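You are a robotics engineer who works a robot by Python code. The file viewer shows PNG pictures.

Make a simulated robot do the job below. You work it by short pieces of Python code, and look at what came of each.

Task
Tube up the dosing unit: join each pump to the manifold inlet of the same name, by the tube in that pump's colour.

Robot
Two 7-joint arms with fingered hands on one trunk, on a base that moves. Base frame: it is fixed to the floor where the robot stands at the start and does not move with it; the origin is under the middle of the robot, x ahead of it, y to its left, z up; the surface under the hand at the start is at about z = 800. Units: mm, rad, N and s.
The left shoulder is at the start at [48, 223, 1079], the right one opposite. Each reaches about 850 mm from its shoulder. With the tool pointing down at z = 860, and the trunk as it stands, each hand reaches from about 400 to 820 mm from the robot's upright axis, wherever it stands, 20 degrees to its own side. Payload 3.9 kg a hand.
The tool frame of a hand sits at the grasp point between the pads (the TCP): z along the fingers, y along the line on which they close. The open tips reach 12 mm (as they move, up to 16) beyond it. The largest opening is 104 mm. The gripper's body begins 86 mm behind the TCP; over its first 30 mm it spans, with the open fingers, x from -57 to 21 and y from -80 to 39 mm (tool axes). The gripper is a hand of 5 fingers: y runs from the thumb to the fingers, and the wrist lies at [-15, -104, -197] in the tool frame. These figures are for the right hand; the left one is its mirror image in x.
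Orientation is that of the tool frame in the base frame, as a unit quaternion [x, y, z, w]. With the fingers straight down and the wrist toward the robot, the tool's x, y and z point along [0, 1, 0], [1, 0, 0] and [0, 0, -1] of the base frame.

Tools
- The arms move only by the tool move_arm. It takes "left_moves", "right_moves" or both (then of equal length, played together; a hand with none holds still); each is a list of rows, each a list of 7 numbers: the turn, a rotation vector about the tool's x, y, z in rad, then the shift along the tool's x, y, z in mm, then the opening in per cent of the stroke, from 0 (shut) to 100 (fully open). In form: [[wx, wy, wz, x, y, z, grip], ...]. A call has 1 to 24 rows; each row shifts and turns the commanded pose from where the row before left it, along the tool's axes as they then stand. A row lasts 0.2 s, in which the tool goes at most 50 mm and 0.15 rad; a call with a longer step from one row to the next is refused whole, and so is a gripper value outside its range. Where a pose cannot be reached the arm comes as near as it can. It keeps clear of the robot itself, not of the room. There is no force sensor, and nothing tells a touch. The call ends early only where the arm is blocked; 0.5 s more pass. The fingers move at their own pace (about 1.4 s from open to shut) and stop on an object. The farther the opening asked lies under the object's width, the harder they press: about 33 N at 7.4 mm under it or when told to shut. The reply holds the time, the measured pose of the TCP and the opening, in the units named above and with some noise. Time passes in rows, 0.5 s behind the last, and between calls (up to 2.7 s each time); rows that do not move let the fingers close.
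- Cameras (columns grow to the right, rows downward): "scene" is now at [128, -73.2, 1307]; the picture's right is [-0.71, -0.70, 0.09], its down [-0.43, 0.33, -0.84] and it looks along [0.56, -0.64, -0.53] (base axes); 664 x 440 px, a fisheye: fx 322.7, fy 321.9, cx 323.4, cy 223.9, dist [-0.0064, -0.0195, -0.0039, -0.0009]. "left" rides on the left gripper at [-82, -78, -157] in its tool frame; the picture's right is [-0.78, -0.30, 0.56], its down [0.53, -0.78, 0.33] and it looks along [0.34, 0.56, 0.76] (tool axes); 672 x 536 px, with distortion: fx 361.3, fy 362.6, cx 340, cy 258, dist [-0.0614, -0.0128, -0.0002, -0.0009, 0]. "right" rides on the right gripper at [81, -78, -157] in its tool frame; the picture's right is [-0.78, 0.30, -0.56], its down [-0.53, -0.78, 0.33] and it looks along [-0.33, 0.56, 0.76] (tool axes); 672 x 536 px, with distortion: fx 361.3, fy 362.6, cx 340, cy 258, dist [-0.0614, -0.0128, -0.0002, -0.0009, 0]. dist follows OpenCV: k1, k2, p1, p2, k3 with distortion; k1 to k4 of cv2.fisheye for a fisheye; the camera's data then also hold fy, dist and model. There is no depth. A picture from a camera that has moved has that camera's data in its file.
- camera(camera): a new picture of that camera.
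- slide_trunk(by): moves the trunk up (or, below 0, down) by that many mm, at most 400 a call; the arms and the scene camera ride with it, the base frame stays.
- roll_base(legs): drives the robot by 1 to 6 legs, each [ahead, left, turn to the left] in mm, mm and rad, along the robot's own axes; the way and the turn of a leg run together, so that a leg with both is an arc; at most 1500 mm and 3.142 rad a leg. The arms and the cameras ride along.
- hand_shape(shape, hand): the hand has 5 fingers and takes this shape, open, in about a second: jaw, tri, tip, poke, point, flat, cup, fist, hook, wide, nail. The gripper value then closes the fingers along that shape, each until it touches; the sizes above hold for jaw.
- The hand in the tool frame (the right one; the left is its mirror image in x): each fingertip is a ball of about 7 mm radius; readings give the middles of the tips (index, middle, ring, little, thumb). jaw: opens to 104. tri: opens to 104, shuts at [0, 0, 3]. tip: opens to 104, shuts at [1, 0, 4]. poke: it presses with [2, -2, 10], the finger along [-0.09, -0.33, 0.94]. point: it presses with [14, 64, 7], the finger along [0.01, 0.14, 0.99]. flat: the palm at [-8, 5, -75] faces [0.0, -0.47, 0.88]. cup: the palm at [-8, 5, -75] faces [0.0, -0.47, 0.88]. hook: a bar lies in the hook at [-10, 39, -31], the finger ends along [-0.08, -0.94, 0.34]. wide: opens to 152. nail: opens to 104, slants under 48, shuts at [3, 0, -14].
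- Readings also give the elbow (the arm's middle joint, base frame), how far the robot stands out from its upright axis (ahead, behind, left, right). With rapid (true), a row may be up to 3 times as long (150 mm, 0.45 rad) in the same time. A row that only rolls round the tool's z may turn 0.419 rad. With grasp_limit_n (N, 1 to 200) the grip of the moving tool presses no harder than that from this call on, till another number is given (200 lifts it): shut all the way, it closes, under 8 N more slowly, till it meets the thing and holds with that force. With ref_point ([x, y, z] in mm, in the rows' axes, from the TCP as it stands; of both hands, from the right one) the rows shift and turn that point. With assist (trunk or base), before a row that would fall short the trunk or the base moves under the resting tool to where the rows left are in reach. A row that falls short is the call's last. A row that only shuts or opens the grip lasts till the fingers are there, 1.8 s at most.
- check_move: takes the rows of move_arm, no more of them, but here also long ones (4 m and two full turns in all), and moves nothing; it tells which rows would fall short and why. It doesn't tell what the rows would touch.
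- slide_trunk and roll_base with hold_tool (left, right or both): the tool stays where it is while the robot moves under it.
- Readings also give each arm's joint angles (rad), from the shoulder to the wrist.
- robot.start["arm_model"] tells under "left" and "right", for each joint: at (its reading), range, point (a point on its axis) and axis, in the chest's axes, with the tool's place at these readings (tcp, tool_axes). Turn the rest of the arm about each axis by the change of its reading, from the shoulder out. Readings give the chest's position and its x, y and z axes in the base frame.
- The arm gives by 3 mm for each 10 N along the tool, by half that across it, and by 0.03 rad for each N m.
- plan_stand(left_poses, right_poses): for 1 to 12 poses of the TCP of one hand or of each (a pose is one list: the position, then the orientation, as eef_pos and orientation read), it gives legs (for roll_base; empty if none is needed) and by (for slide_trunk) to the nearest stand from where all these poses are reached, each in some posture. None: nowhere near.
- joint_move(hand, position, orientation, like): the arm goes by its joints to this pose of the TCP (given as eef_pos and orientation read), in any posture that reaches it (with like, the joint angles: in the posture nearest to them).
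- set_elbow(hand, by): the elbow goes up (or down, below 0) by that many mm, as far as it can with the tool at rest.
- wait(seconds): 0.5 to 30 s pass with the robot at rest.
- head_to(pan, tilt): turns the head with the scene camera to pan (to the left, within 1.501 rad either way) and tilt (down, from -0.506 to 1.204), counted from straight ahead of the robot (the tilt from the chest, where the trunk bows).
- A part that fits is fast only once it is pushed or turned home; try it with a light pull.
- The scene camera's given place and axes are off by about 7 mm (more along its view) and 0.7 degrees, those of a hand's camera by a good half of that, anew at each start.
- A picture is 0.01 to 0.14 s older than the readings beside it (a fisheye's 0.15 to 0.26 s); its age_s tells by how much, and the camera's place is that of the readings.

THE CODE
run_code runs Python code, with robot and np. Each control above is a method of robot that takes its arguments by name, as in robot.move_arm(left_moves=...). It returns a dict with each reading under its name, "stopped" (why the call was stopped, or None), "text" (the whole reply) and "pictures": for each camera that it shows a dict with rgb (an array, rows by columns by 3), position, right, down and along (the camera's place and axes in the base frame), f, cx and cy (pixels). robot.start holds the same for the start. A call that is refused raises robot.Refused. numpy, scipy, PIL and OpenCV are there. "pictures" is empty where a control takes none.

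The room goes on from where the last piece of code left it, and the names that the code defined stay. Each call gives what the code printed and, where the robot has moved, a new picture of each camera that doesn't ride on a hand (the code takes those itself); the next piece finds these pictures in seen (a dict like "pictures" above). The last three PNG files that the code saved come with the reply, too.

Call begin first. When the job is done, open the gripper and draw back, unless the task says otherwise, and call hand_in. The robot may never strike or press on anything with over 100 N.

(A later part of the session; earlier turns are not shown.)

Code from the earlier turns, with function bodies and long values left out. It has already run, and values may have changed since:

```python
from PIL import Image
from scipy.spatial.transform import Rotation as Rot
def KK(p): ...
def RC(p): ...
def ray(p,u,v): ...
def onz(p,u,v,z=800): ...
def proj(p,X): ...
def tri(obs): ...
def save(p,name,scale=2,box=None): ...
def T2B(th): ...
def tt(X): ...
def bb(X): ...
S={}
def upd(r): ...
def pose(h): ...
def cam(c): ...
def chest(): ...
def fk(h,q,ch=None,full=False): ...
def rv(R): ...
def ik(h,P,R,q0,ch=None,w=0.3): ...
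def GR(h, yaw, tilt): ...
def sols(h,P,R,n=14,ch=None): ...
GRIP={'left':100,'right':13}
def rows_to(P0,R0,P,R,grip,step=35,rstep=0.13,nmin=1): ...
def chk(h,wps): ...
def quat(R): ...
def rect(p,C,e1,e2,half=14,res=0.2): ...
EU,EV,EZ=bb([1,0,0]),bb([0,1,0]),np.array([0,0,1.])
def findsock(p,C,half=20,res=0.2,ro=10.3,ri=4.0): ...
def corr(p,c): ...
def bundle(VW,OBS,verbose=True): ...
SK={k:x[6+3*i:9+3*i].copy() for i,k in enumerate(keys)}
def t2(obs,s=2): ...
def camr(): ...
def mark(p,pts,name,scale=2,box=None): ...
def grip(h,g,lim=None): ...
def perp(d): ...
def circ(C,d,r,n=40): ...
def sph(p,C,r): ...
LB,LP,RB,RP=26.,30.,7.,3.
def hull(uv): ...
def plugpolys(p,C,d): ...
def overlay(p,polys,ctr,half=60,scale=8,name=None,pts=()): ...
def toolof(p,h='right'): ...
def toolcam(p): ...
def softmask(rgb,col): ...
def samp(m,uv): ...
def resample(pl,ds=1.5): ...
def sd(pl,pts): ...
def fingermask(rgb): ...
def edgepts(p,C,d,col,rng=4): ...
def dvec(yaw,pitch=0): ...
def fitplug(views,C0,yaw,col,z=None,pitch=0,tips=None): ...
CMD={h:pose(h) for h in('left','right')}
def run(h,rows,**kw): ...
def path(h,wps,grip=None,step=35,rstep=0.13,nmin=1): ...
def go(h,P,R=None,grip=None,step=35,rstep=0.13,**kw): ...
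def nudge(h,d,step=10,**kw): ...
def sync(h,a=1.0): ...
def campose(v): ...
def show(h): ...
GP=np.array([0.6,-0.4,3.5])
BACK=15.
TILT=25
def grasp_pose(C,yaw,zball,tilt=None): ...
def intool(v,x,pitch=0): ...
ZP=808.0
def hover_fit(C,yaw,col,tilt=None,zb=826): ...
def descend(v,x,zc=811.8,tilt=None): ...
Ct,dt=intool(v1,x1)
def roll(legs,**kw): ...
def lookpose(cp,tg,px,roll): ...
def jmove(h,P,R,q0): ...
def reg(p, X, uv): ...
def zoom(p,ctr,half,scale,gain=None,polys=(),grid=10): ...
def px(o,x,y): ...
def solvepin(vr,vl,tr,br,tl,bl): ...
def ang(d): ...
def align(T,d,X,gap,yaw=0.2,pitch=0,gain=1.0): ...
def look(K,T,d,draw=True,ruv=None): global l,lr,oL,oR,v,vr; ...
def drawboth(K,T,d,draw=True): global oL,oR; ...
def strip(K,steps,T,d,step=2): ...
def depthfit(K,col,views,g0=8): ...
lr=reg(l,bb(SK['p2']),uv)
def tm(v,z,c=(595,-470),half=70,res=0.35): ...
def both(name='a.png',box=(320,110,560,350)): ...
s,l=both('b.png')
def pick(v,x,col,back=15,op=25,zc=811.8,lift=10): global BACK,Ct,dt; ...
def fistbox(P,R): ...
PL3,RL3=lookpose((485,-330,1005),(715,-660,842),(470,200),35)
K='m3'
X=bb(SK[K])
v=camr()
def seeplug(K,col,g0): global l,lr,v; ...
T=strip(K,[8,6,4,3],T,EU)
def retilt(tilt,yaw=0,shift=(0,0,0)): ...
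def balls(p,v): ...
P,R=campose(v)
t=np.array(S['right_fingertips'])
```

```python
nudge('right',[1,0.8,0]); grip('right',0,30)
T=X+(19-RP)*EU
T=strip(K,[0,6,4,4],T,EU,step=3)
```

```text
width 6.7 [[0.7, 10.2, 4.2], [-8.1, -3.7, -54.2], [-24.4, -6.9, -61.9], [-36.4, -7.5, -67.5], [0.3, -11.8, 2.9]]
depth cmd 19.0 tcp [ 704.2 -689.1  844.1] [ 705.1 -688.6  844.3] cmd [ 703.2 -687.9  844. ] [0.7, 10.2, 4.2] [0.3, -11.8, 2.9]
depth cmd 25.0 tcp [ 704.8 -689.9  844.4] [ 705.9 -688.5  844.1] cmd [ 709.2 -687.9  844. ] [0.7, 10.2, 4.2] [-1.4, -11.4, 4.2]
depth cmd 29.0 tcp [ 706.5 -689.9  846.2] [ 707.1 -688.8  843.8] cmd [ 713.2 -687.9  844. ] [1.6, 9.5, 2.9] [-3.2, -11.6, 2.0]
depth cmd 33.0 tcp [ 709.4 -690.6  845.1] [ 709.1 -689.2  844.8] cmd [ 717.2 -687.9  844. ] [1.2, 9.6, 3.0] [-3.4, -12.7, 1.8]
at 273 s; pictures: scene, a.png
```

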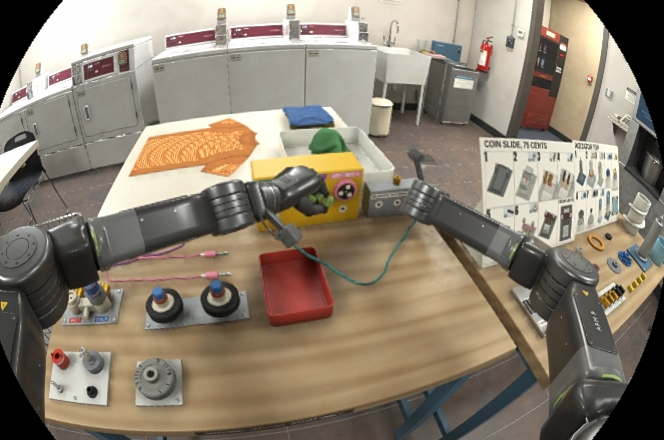

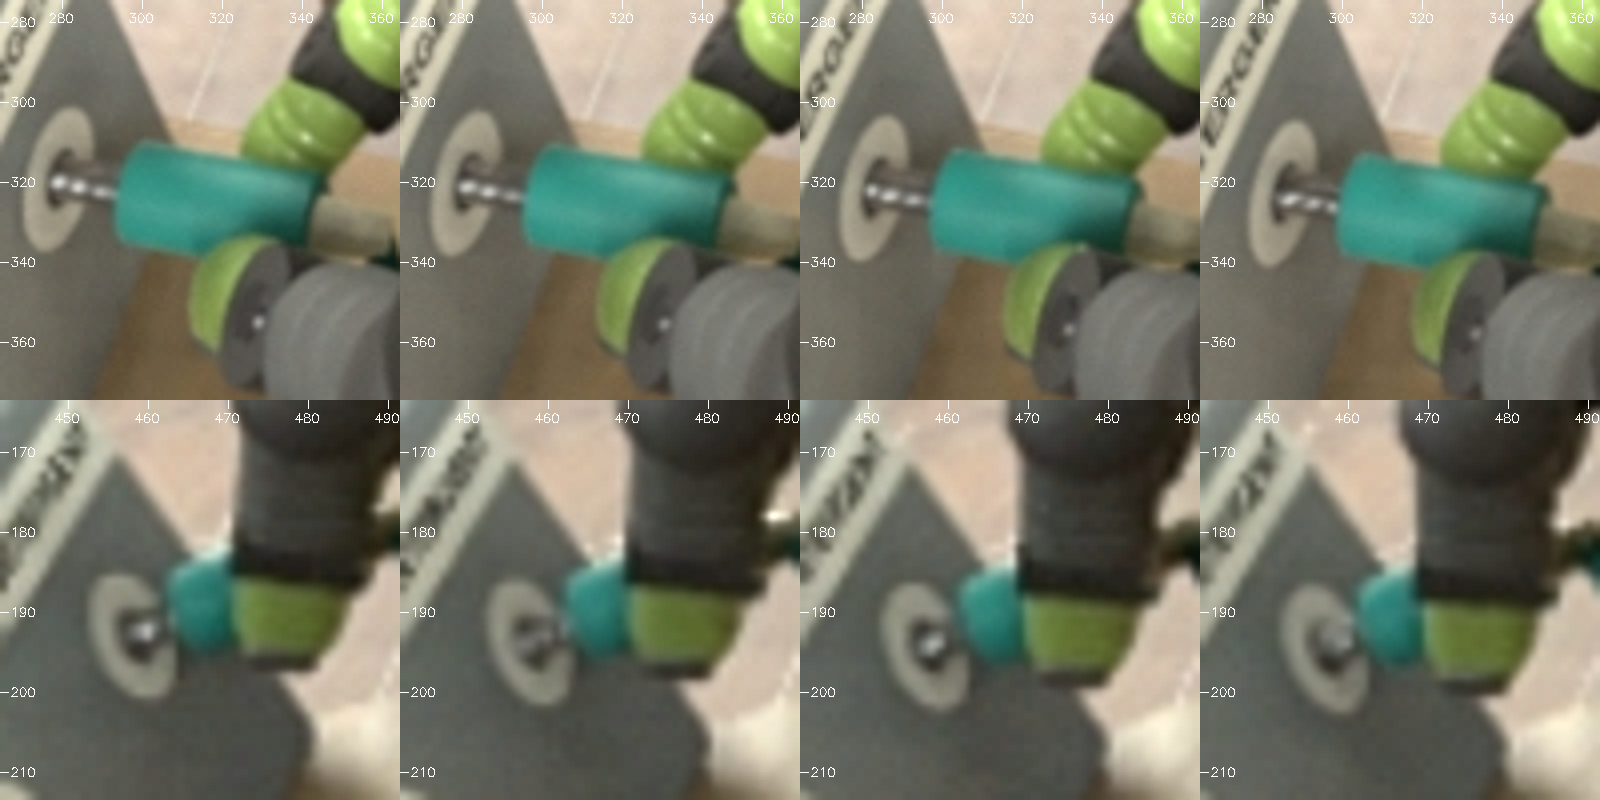

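```python
T=strip(K,[3,3],T,EU,step=3); show('right')
```

```text
depth cmd 36.0 tcp [ 711.3 -689.7  845.8] [ 712.1 -690.3  845.7] cmd [ 720.2 -687.9  844. ] [1.2, 9.6, 3.0] [-5.9, -11.9, 1.3]
depth cmd 39.0 tcp [ 716.7 -690.9  846.8] [ 718.9 -689.5  844.5] cmd [ 723.2 -687.9  844. ] [1.2, 9.6, 3.0] [-5.9, -11.9, 1.3]
right pos [ 718.9 -689.5  844.5] cmd [ 723.2 -687.9  844. ] rot err mrad [-17.1   0.1   6.2] w 7.8 q [1.39, 0.77, -1.36, 1.2, 0.39, -1.25, 2.48] elbow [ 285.1 -682.8 1005.6]
at 274 s; pictures: scene, a.png
```

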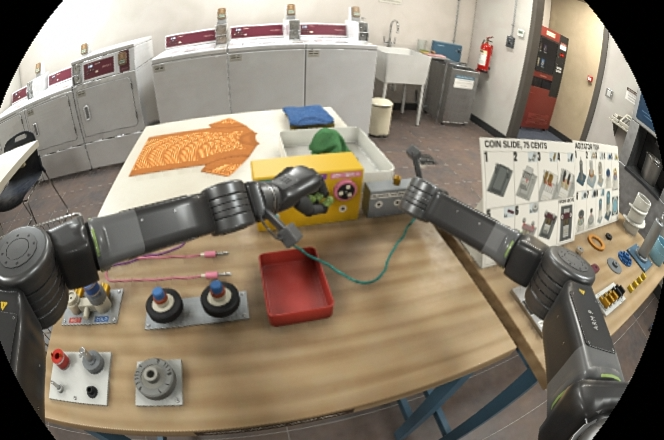

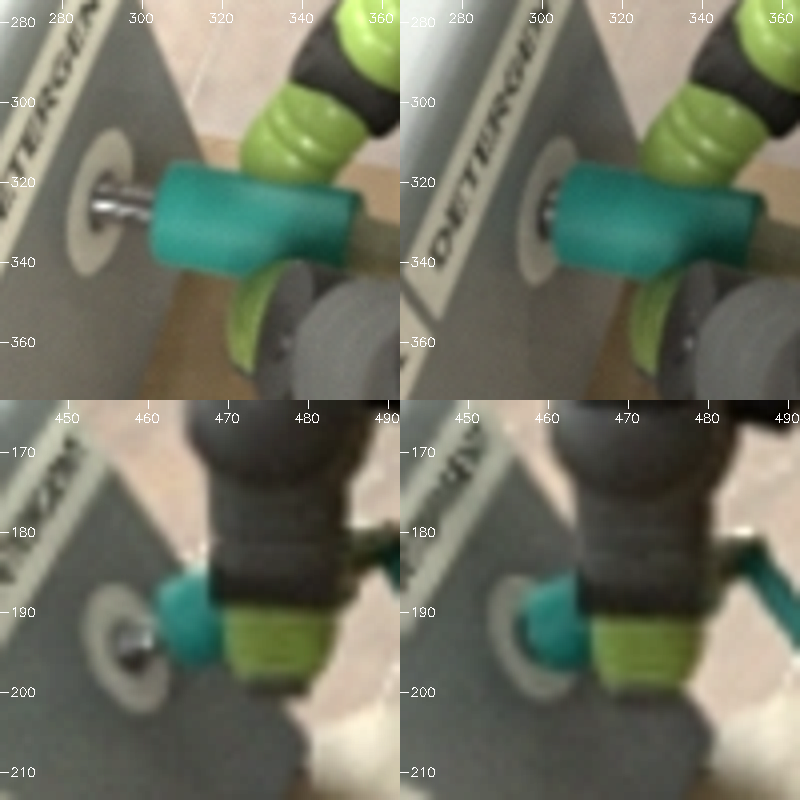

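```python
T=strip(K,[3,3,3],T,EU,step=3); show('right')
```

```text
depth cmd 42.0 tcp [ 720.4 -691.8  845.4] [ 719.8 -689.8  845.6] cmd [ 726.2 -687.9  844. ] [1.2, 9.6, 3.0] [-6.8, -12.0, 1.9]
depth cmd 45.0 tcp [ 722.1 -690.7  844.9] [ 722.3 -689.8  845.7] cmd [ 729.2 -687.9  844. ] [0.7, 7.7, 2.7] [-6.8, -12.0, 1.9]
depth cmd 48.0 tcp [ 722.  -690.5  846.6] [ 723.2 -689.6  845.4] cmd [ 732.2 -687.9  844. ] [0.7, 7.7, 2.7] [-8.0, -12.1, 1.8]
right pos [ 723.2 -689.6  845.4] cmd [ 732.2 -687.9  844. ] rot err mrad [-16.6  -4.7   8.2] w 8.3 q [1.4, 0.74, -1.35, 1.15, 0.39, -1.24, 2.47] elbow [ 290.2 -677.8 1005.7]
at 276 s; pictures: scene, a.png
```

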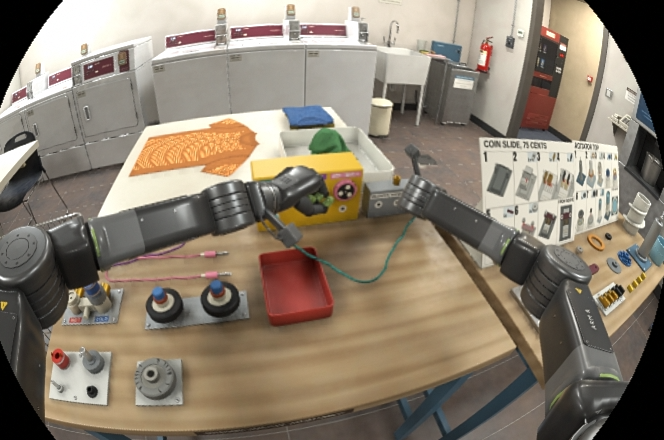

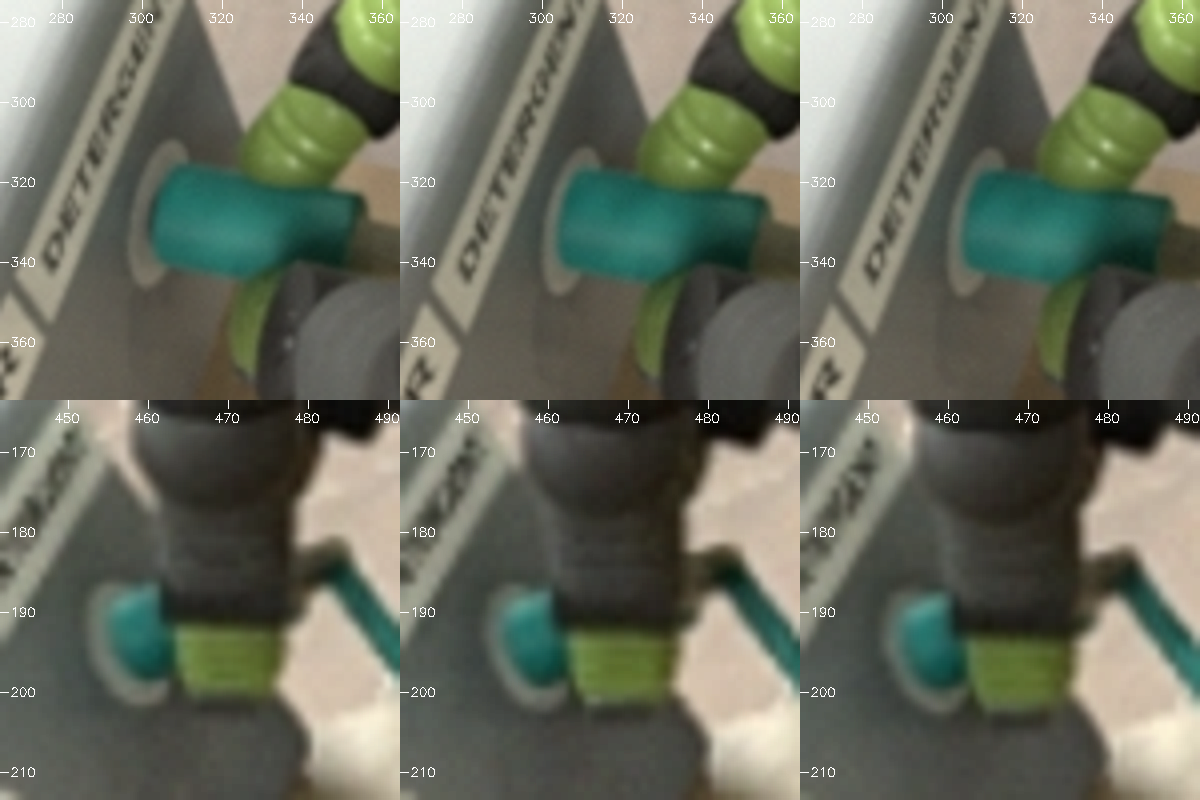

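```python
def finish(K,col,back):
    global v,l,lr
    X=bb(SK[K])
    nudge('right',[-back,0,0],step=3); show('right'); print(S['right_fingertips'])
    grip('right',27)
    nudge('right',[-15,0,25],step=6); nudge('right',[-25,0,35],step=15)
    v=camr(); l=cam('left')
    a=zoom(v,proj(v,X-12*EU)[0],50,8,polys=plugpolys(v,X,EU)[:1]+[proj(v,circ(X,EU,10.3))])[0]
    b=zoom(l,proj(lr,X-12*EU)[0],33,12,polys=plugpolys(lr,X,EU)[:1]+[proj(lr,circ(X,EU,10.3))])[0]
    Image.fromarray(np.hstack([a[:792],b])).save('a.png')
finish(K,'teal',14)
```

```text
right pos [ 720.6 -690.3  845.2] cmd [ 718.2 -687.9  844. ] rot err mrad [-13.7   6.1   5.9] w 8.2 q [1.38, 0.77, -1.34, 1.2, 0.38, -1.25, 2.48] elbow [ 284.1 -681.8 1002.1]
[[2.1, 7.6, 3.0], [-8.4, -3.2, -57.6], [-25.2, -4.0, -65.6], [-36.5, -5.9, -70.6], [-5.4, -12.2, 1.7]]
width 29.1 [[0.9, 21.3, 4.0], [-7.7, -4.0, -48.5], [-25.0, -5.4, -57.1], [-37.3, -8.3, -62.8], [0.2, -22.0, 2.7]]
at 282 s; pictures: scene, a.png
```

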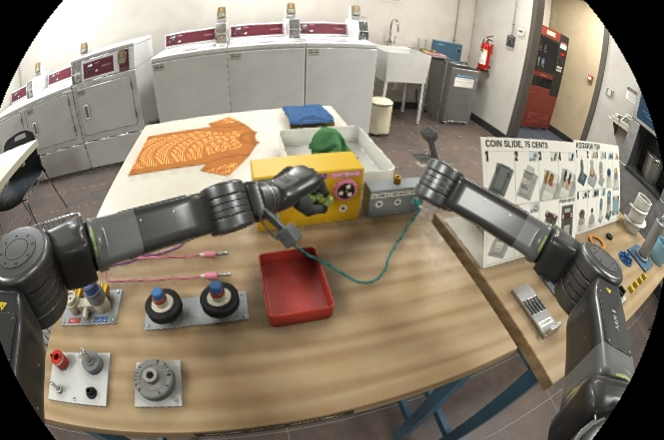

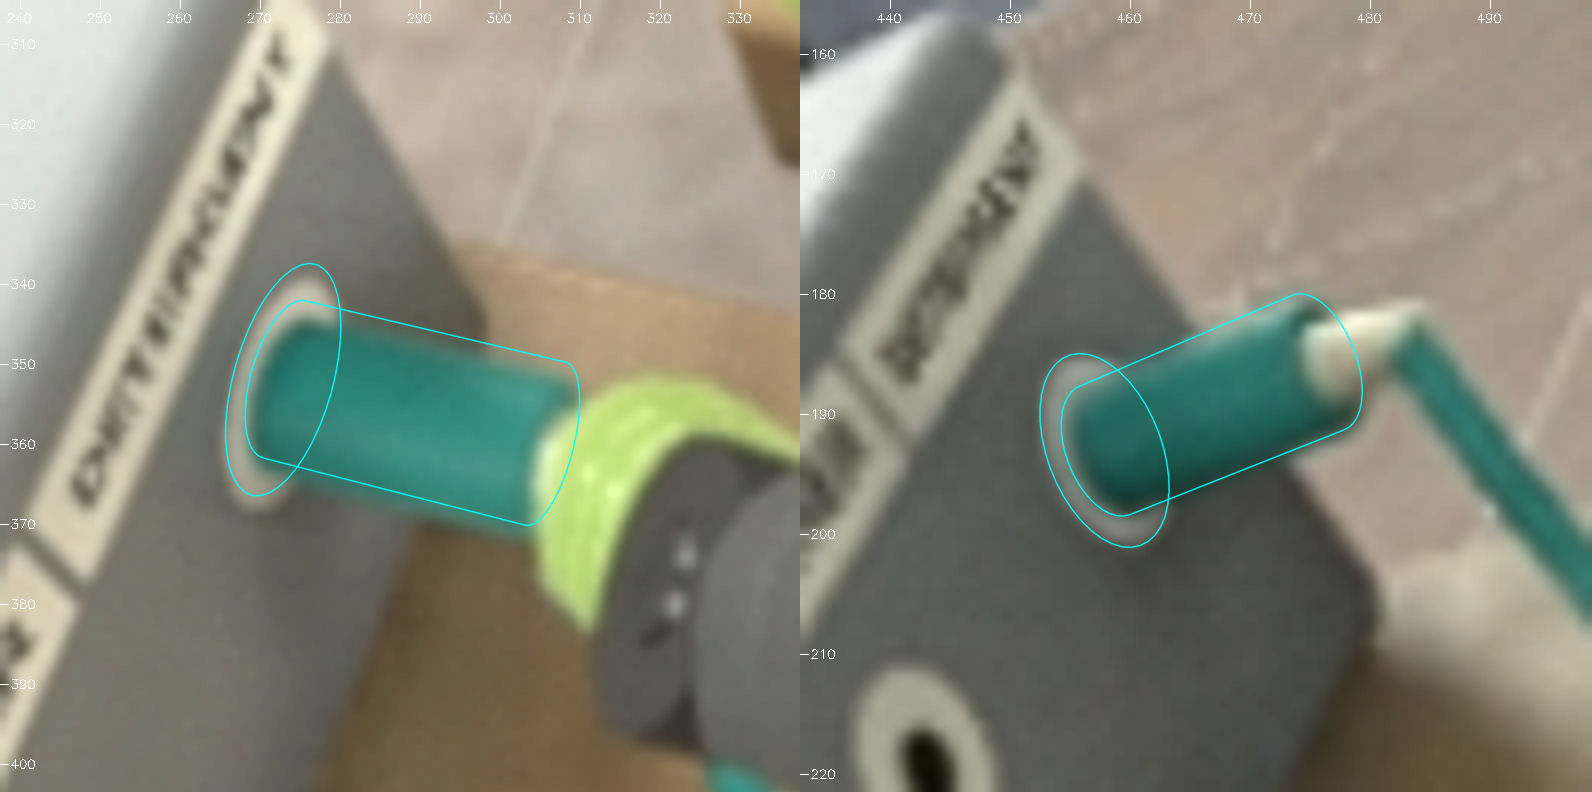

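```python
PLp=bb([600,80,1060])
chk('left',[(CMD['left'][0]+bb([-30,30,90]),RL3),(PLp,RL3)])
```

```text
5 rows: left hand would fall short: row 5 (row 5: joint 3, 5 at its end (1 is at the shoulder); short by 68.0 mm and 0.0 rad; another posture of the arm reaches the last pose; with assist the robot looks for a place from which the rows are in reach)
left fingertips at the last pose, as now bent (base frame): [[573.0, -107.0, 1102.0], [588.0, -101.0, 1102.0], [601.0, -94.0, 1105.0], [611.0, -87.0, 1108.0], [570.0, -150.0, 1084.0]]
at 282 s; pictures: scene
```

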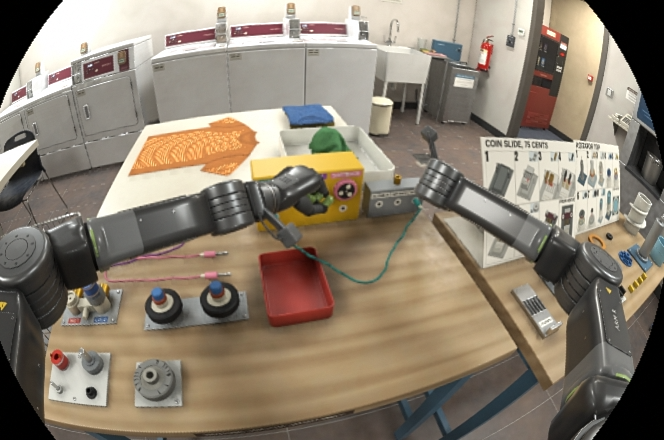

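```python
def lswing(P,R,deg,dz=0):
    cp,cR=chest(); sh=cp+cR@np.array([39.5,225.1,0.1]); Rz=T2B(np.radians(deg)); return sh+Rz@(P-sh)+[0,0,dz],Rz@R
P0_,R0_=CMD['left']
wps=[(P0_+bb([-20,10,100]),R0_)]+[lswing(P0_+bb([-20,10,100]),R0_,a) for a in(20,40,58)]
print([tt(w[0]) for w in wps]); chk('left',wps)
```

```text
[array([ 624.3, -395.6, 1025.3]), array([ 716.9, -176.5, 1025.3]), array([ 729. ,   61. , 1025.3]), array([ 669.6,  266.9, 1025.3])]
7 rows: every row is in reach
left fingertips at the last pose, as now bent (base frame): [[684.0, 11.0, 1067.0], [687.0, 27.0, 1067.0], [688.0, 43.0, 1070.0], [688.0, 55.0, 1074.0], [719.0, -14.0, 1049.0]]
at 282 s; pictures: scene
```

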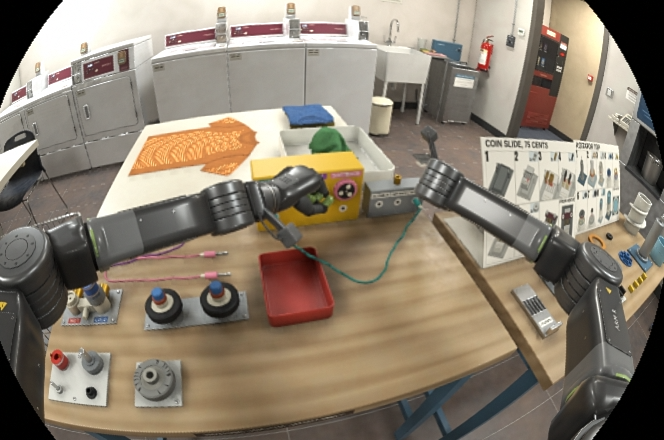

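```python
wps=[(P0_+bb([-20,10,100]),R0_)]+[lswing(P0_+bb([-20,10,100]),R0_,a,dz) for a,dz in((20,20),(40,50),(58,70))]
LWP=[(P0_,R0_)]+wps
run('left',path('left',wps)); show('left')
go('right',bb([620,-560,960]),GR('right',30,25))
go('right',bb([600,-380,960]),GR('right',80,0))
go('right',bb([640,-215,930]),GR('right',88,0)); show('right')
v=camr(); save(v,'a.png')
xp1=fitplug([v],(670,-182,ZP),-95,'pink',z=ZP); xp2=fitplug([v],(609,-184,ZP),-95,'pink',z=ZP)
```

```text
left pos [ 671.3  267.2 1093.5] cmd [ 669.6  266.9 1095.3] rot err mrad [-5.1 -2.1 -3.2] w 0.2 q [2.35, 1.17, -2.12, 1.31, -1.73, 0.44, -2.78] elbow [ 171.7  269.5 1153.6]
right pos [ 643.5 -216.9  927.5] cmd [ 640. -215.  930.] rot err mrad [-1.1 -5.5  6.5] w 29.0 q [1.73, 0.1, -1.45, 1.17, 0.97, -1.4, 1.13] elbow [ 376.6 -482.7 1090.5]
fit [ 674.3 -181.1  808.   -95.5] n [50] rms 0.49 mean 0.45
fit [ 610.2 -184.6  808.   -94.3] n [60] rms 0.53 mean 0.47
at 293 s; pictures: scene, a.png
```

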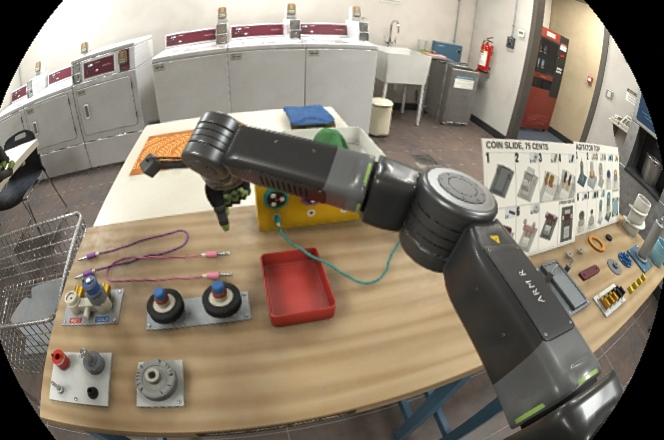

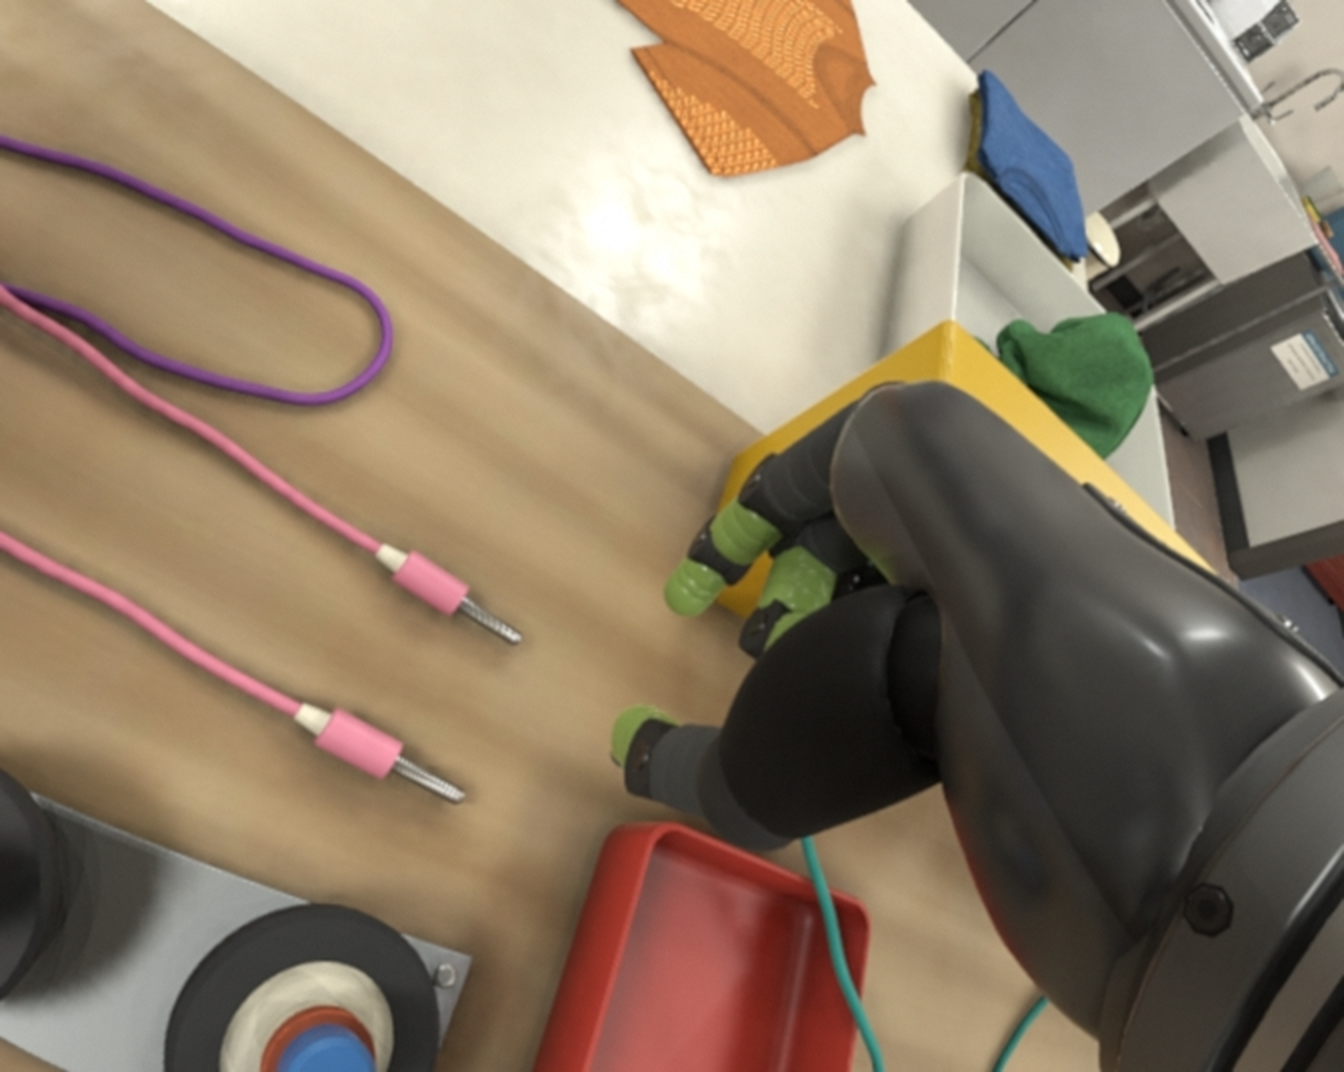

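```python
REV=False
def grasp_pose(C,yaw,zball,tilt=None):
    R=GR('right',yaw+(180 if REV else 0),TILT if tilt is None else tilt); G=bb(np.array([C[0],C[1],zball]))-BACK*dvec(yaw)
    return G-R@GP,R
REV=True; TILT=0; BACK=12
v,x=hover_fit(xp1[:3],xp1[3],'pink',zb=828); show('right')
x2=fitplug([v],x[:3],x[3],'pink')
overlay(v,plugpolys(v,bb(x[:3]),dvec(x[3])),(330,330),85,5,'a.png');
```

```text
fit [ 673.5 -179.7  808.   -95.2] n [62] rms 0.47 mean 0.39
right pos [ 680.7 -170.6  827.9] cmd [ 675.9 -169.7  831.5] rot err mrad [-0.3 -7.2  4. ] w 29.0 q [1.58, -0.16, -1.5, 0.73, 0.85, -1.21, 1.1] elbow [ 367.3 -399.6 1038.6]
fit [ 671.5 -177.5  813.   -96. ] n [64] rms 0.22 mean 0.01
crop origin 245 245 scale 5
at 295 s; pictures: scene, a.png
```

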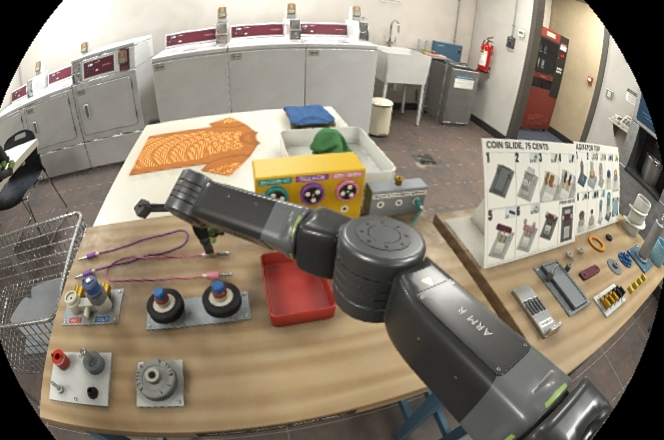

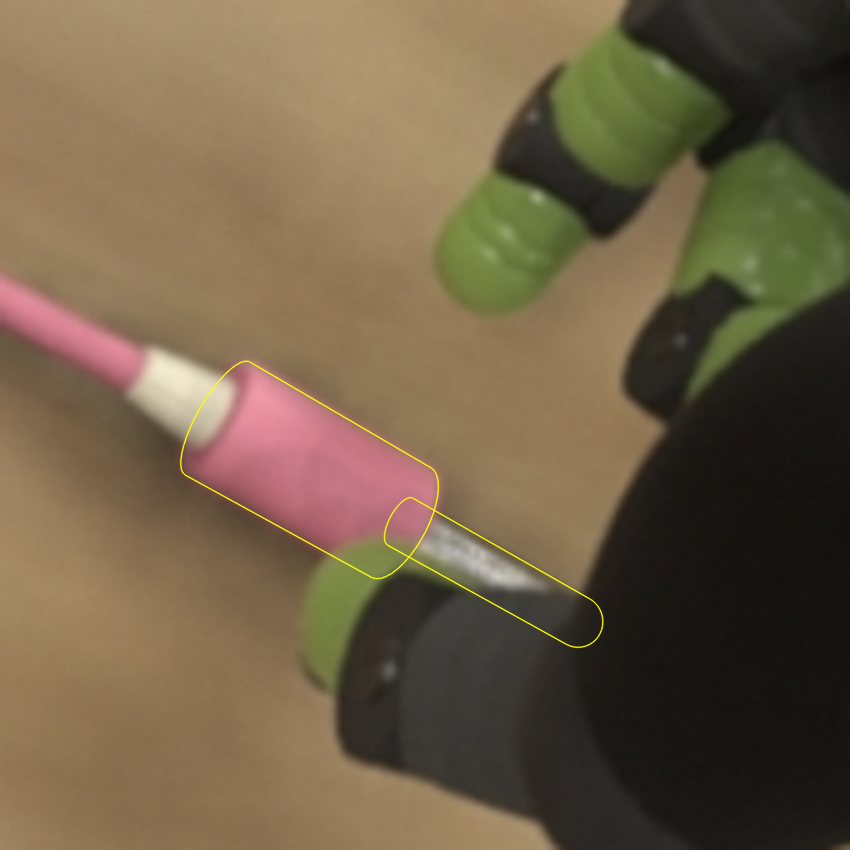

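```python
def resync(v,a=0.8):
    Pc_,Rc_=campose(v); Pe,Re=toolof(v); Pm=(Pc_+Pe)/2; P,R=CMD['right']
    print('resync',tt(Pm-P),1000*rv(R.T@Rc_))
    CMD['right']=(P+a*(Pm-P),R@Rot.from_rotvec(0.5*rv(R.T@Rc_)).as_matrix())
def descend(v,x,zc=811.2,tilt=None):
    resync(v)
    P,R=grasp_pose(x[:3],x[3],809,tilt); P[2]=817; go('right',P,R,step=5)
    v2=camr(); x2=fitplug([v2],x[:3],x[3],COL,z=ZP); resync(v2,0.5)
    C,dd=intool(v2,x2); Pq,Rq=CMD['right']
    # where the pinch should be, seen from the hand
    e=Rq@(C-BACK*dd-GP-np.array([0,-0.8,0])); e[2]=0; print('trim',tt(e))
    P=Pq+e; P[2]=zc; go('right',P,None,step=3)
def pick(v,x,col,back=15,op=25,zc=811.2,lift=10):
    global BACK,Ct,dt,COL
    BACK=back; COL=col
    if op!=GRIP['right']: grip('right',op)
    descend(v,x,zc)
    v0=camr(); x0=fitplug([v0],x[:3],x[3],col,z=ZP); print('in tool',intool(v0,x0)); show('right'); print(S['right_fingertips'])
    grip('right',0,7); upd(robot.wait(seconds=0.5))
    v1=camr(); x1=fitplug([v1],x0[:3],x0[3],col,z=ZP); Ct,dt=intool(v1,x1); print('in tool',Ct,np.round(dt,3).tolist())
    nudge('right',[0,0,lift],step=3); v2=camr(); print(S['right_fingertips'],S['right_grip_width'])
    Image.fromarray(np.hstack([zoom(v,(315,330),70,4,polys=plugpolys(toolcam(v),Ct,dt),grid=50)[0] for v in (v0,v1,v2)])).save('a.png')
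pick(v,x,'pink',back=13,op=27)
```

```text
resync [ 4.2 -1.2 -2.8] [-1.5 -8.3  2.7]
fit [ 672.  -180.9  808.   -96. ] n [74] rms 0.62 mean 0.58
resync [-0.8 -0.9  0.3] [-2.5  0.4  7.7]
trim [ 1.1 -0.3  0. ]
fit [ 674.1 -180.8  808.   -96.4] n [76] rms 0.70 mean 0.67
in tool (array([-12.1,  -0.9,   6.1]), array([-1., -0.,  0.]))
right pos [ 676.8 -168.5  812.8] cmd [ 675.7 -168.2  811.2] rot err mrad [-1.5  0.4  3.5] w 29.0 q [1.57, -0.16, -1.55, 0.74, 0.87, -1.17, 1.14] elbow [ 366.9 -395.4 1035.7]
[[0.1, 21.1, 4.0], [-8.3, -3.3, -46.9], [-25.1, -7.1, -55.7], [-36.5, -7.7, -62.6], [-1.0, -22.2, 3.7]]
width 16.1 [[0.7, 15.2, 3.5], [-8.3, -3.3, -46.9], [-25.1, -7.1, -55.7], [-36.5, -7.7, -62.6], [-0.3, -15.2, 2.7]]
fit [ 675.1 -180.3  808.   -94. ] n [36] rms 0.59 mean 0.39
in tool [-11.9   0.2   6.3] [-1.0, 0.03, 0.0]
[[0.5, 10.8, 3.9], [-7.9, -3.6, -57.4], [-25.2, -5.6, -63.5], [-35.8, -6.5, -69.0], [-0.4, -12.6, 3.2]] 10.6
at 300 s; pictures: scene, a.png
```

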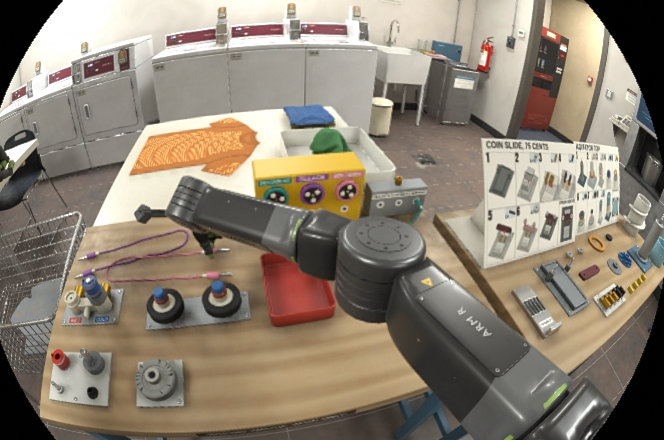

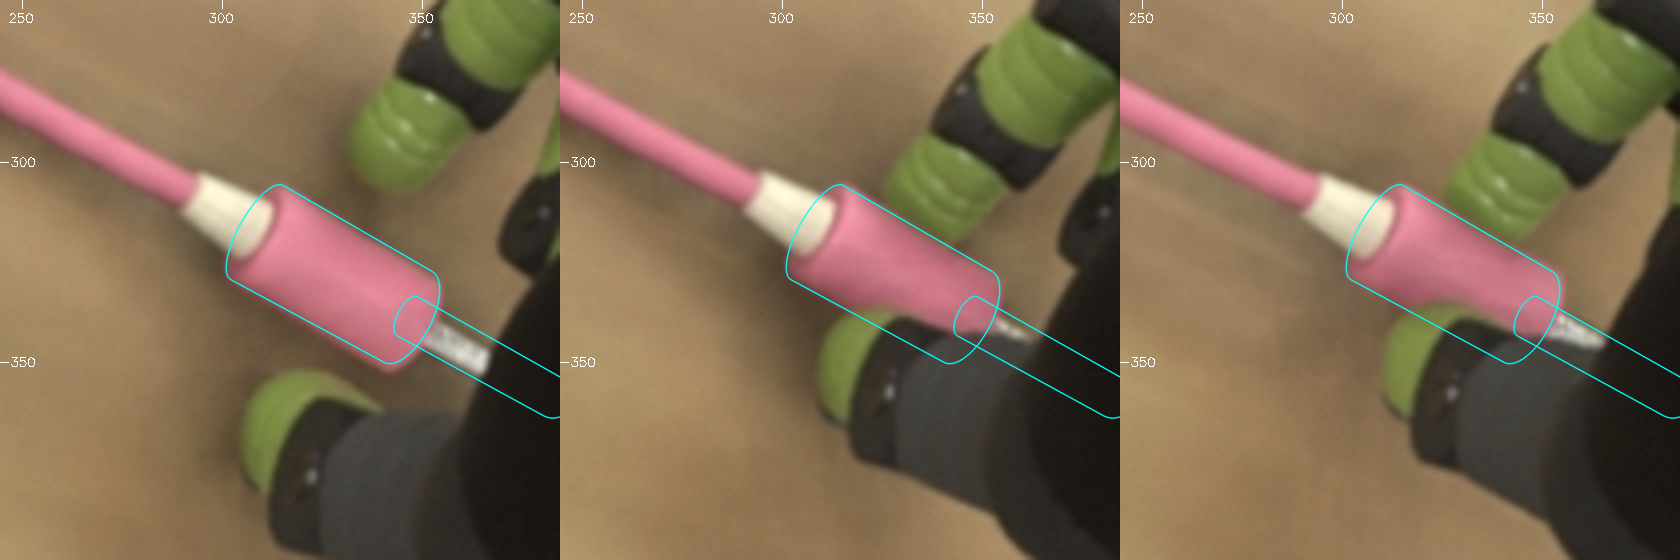

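```python
go('right',bb([655,-190,900]),GR('right',86,0),step=12)
go('right',bb([615,-340,915]),GR('right',100,0),step=15); s1=cam('scene'); print(S['right_grip_width'])
go('right',bb([570,-480,900]),GR('right',135,0),step=15,rstep=0.08); show('right'); print(S['right_fingertips'])
v=camr(); save(v,'a.png')
```

```text
10.7
right pos [ 570.  -480.9  901.3] cmd [ 570. -480.  900.] rot err mrad [ 0.6 -2.8  5.1] w 10.6 q [1.56, 0.95, -1.3, 1.6, 1.59, -1.08, -0.17] elbow [ 248.6 -725.9 1053.4]
[[0.5, 10.8, 3.9], [-8.6, -1.0, -59.3], [-25.1, -5.2, -65.8], [-37.5, -4.5, -69.9], [0.5, -12.0, 2.6]]
at 308 s; pictures: scene, a.png
```

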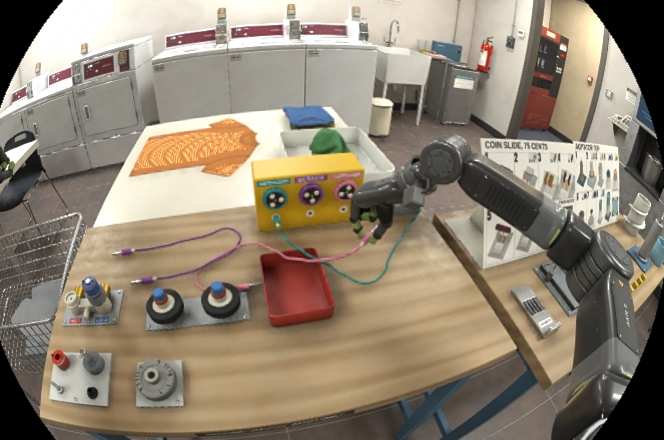

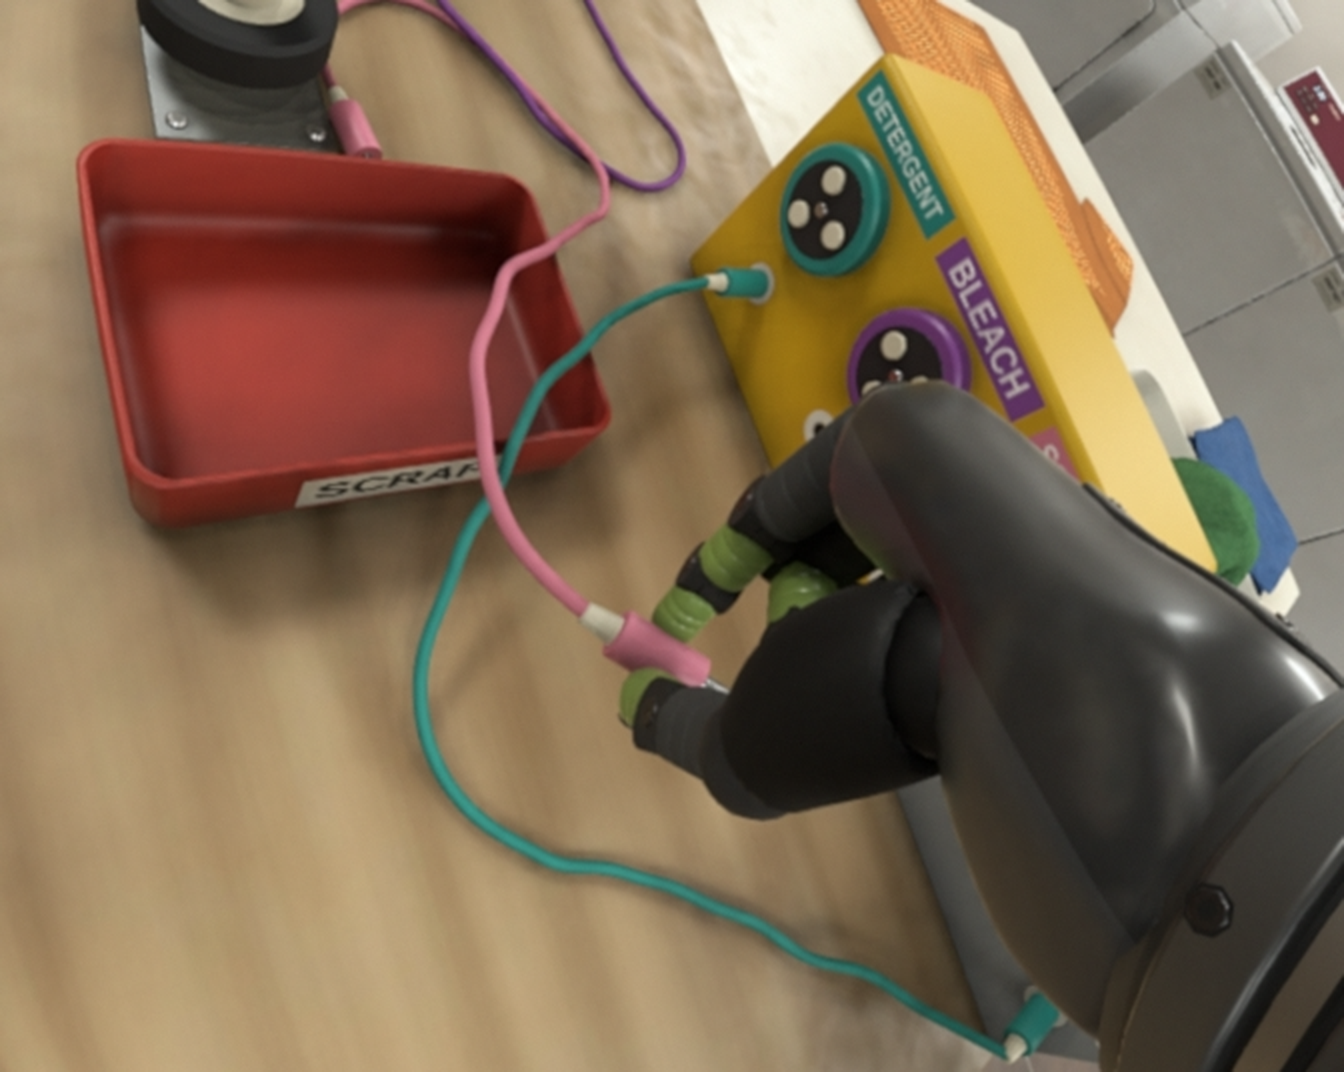

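```python
go('right',bb([600,-490,870]),GR('right',170,0),step=10,rstep=0.08); show('right')
go('right',bb([635,-490,835]),GR('right',198,0),step=8,rstep=0.08); show('right'); print(S['right_fingertips'])
v=camr(); resync(v); save(v,'a.png')
```

```text
right pos [ 600.6 -491.   868.4] cmd [ 600. -490.  870.] rot err mrad [-1.1 -3.9  2.2] w 10.6 q [1.5, 0.72, -1.2, 1.08, 1.9, -1.38, -1.1] elbow [ 299.7 -672.  1035.3]
!! cmd reset; off [-4.3 -0.6  6.5] ['right hand out of reach, approached as far as the arm can: row 7 (row 7: the arm is stretched; short by 6.0 mm and 0.07 rad)']
right pos [ 630.7 -490.6  841.5] cmd [ 630.7 -490.6  841.5] rot err mrad [0. 0. 0.] w 10.7 q [1.61, 0.29, -1.25, 0.22, 1.88, -1.73, -1.84] elbow [ 368.2 -546.1 1052.7]
[[0.5, 10.8, 3.9], [-8.6, -1.0, -59.3], [-25.1, -5.2, -65.8], [-37.5, -4.5, -69.9], [0.2, -12.0, 3.3]]
resync [-0.8  0.1 -0.3] [-0.7 -0.9 -2. ]
at 313 s; pictures: scene, a.png
```

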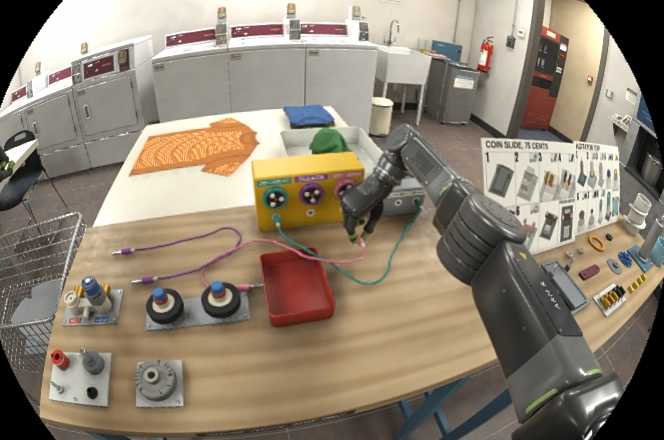

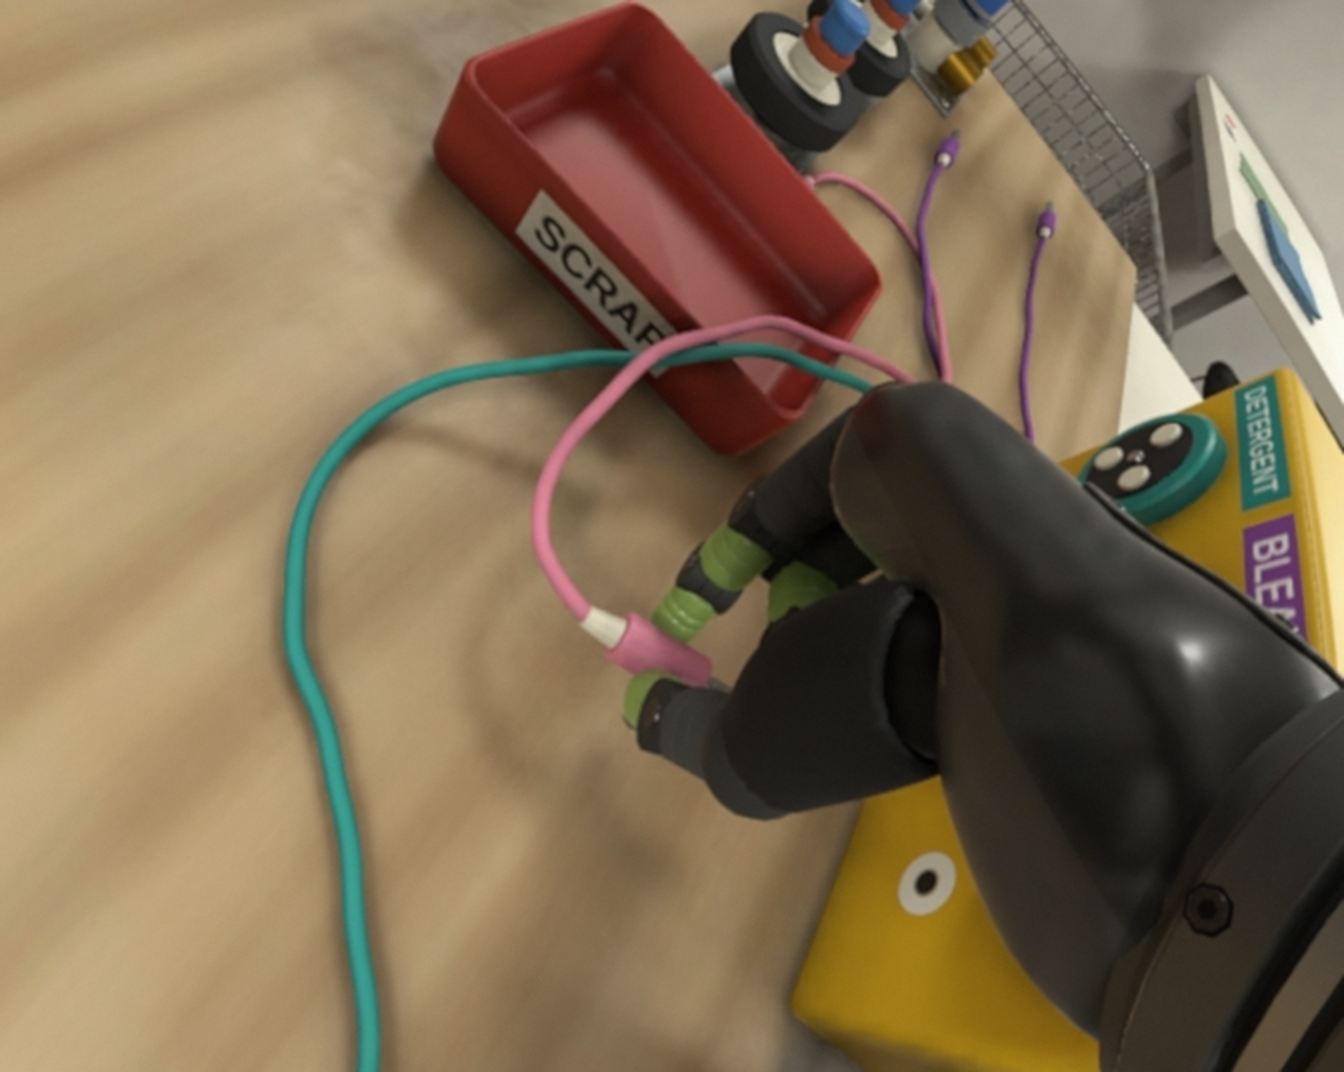

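```python
go('right',bb([600,-495,825]),GR('right',197,0),step=8); v=camr(); resync(v)
P,R=CMD['right']; go('right',np.array([P[0],P[1],813.5]),None,step=4); show('right')
grip('right',45); upd(robot.wait(seconds=0.5)); v1=camr()
nudge('right',[-15,0,60],step=12); v2=camr()
save(v2,'a.png'); Image.fromarray(zoom(v1,(320,330),90,4,grid=50)[0]).save('b.png')
```

```text
resync [-1.2 -0.5  0.8] [0.3 1.9 3.9]
right pos [ 599.7 -494.   814.3] cmd [ 599.  -495.4  813.5] rot err mrad [ 1.8 -1.  -1.2] w 10.6 q [1.48, 0.49, -1.22, 0.64, 1.89, -1.67, -1.72] elbow [ 343.3 -609.5 1020. ]
width 46.3 [[0.3, 30.7, 4.1], [-8.9, -3.8, -47.8], [-25.1, -6.4, -55.4], [-36.1, -8.0, -62.1], [0.1, -30.9, 2.9]]
at 320 s; pictures: scene, a.png, b.png
```

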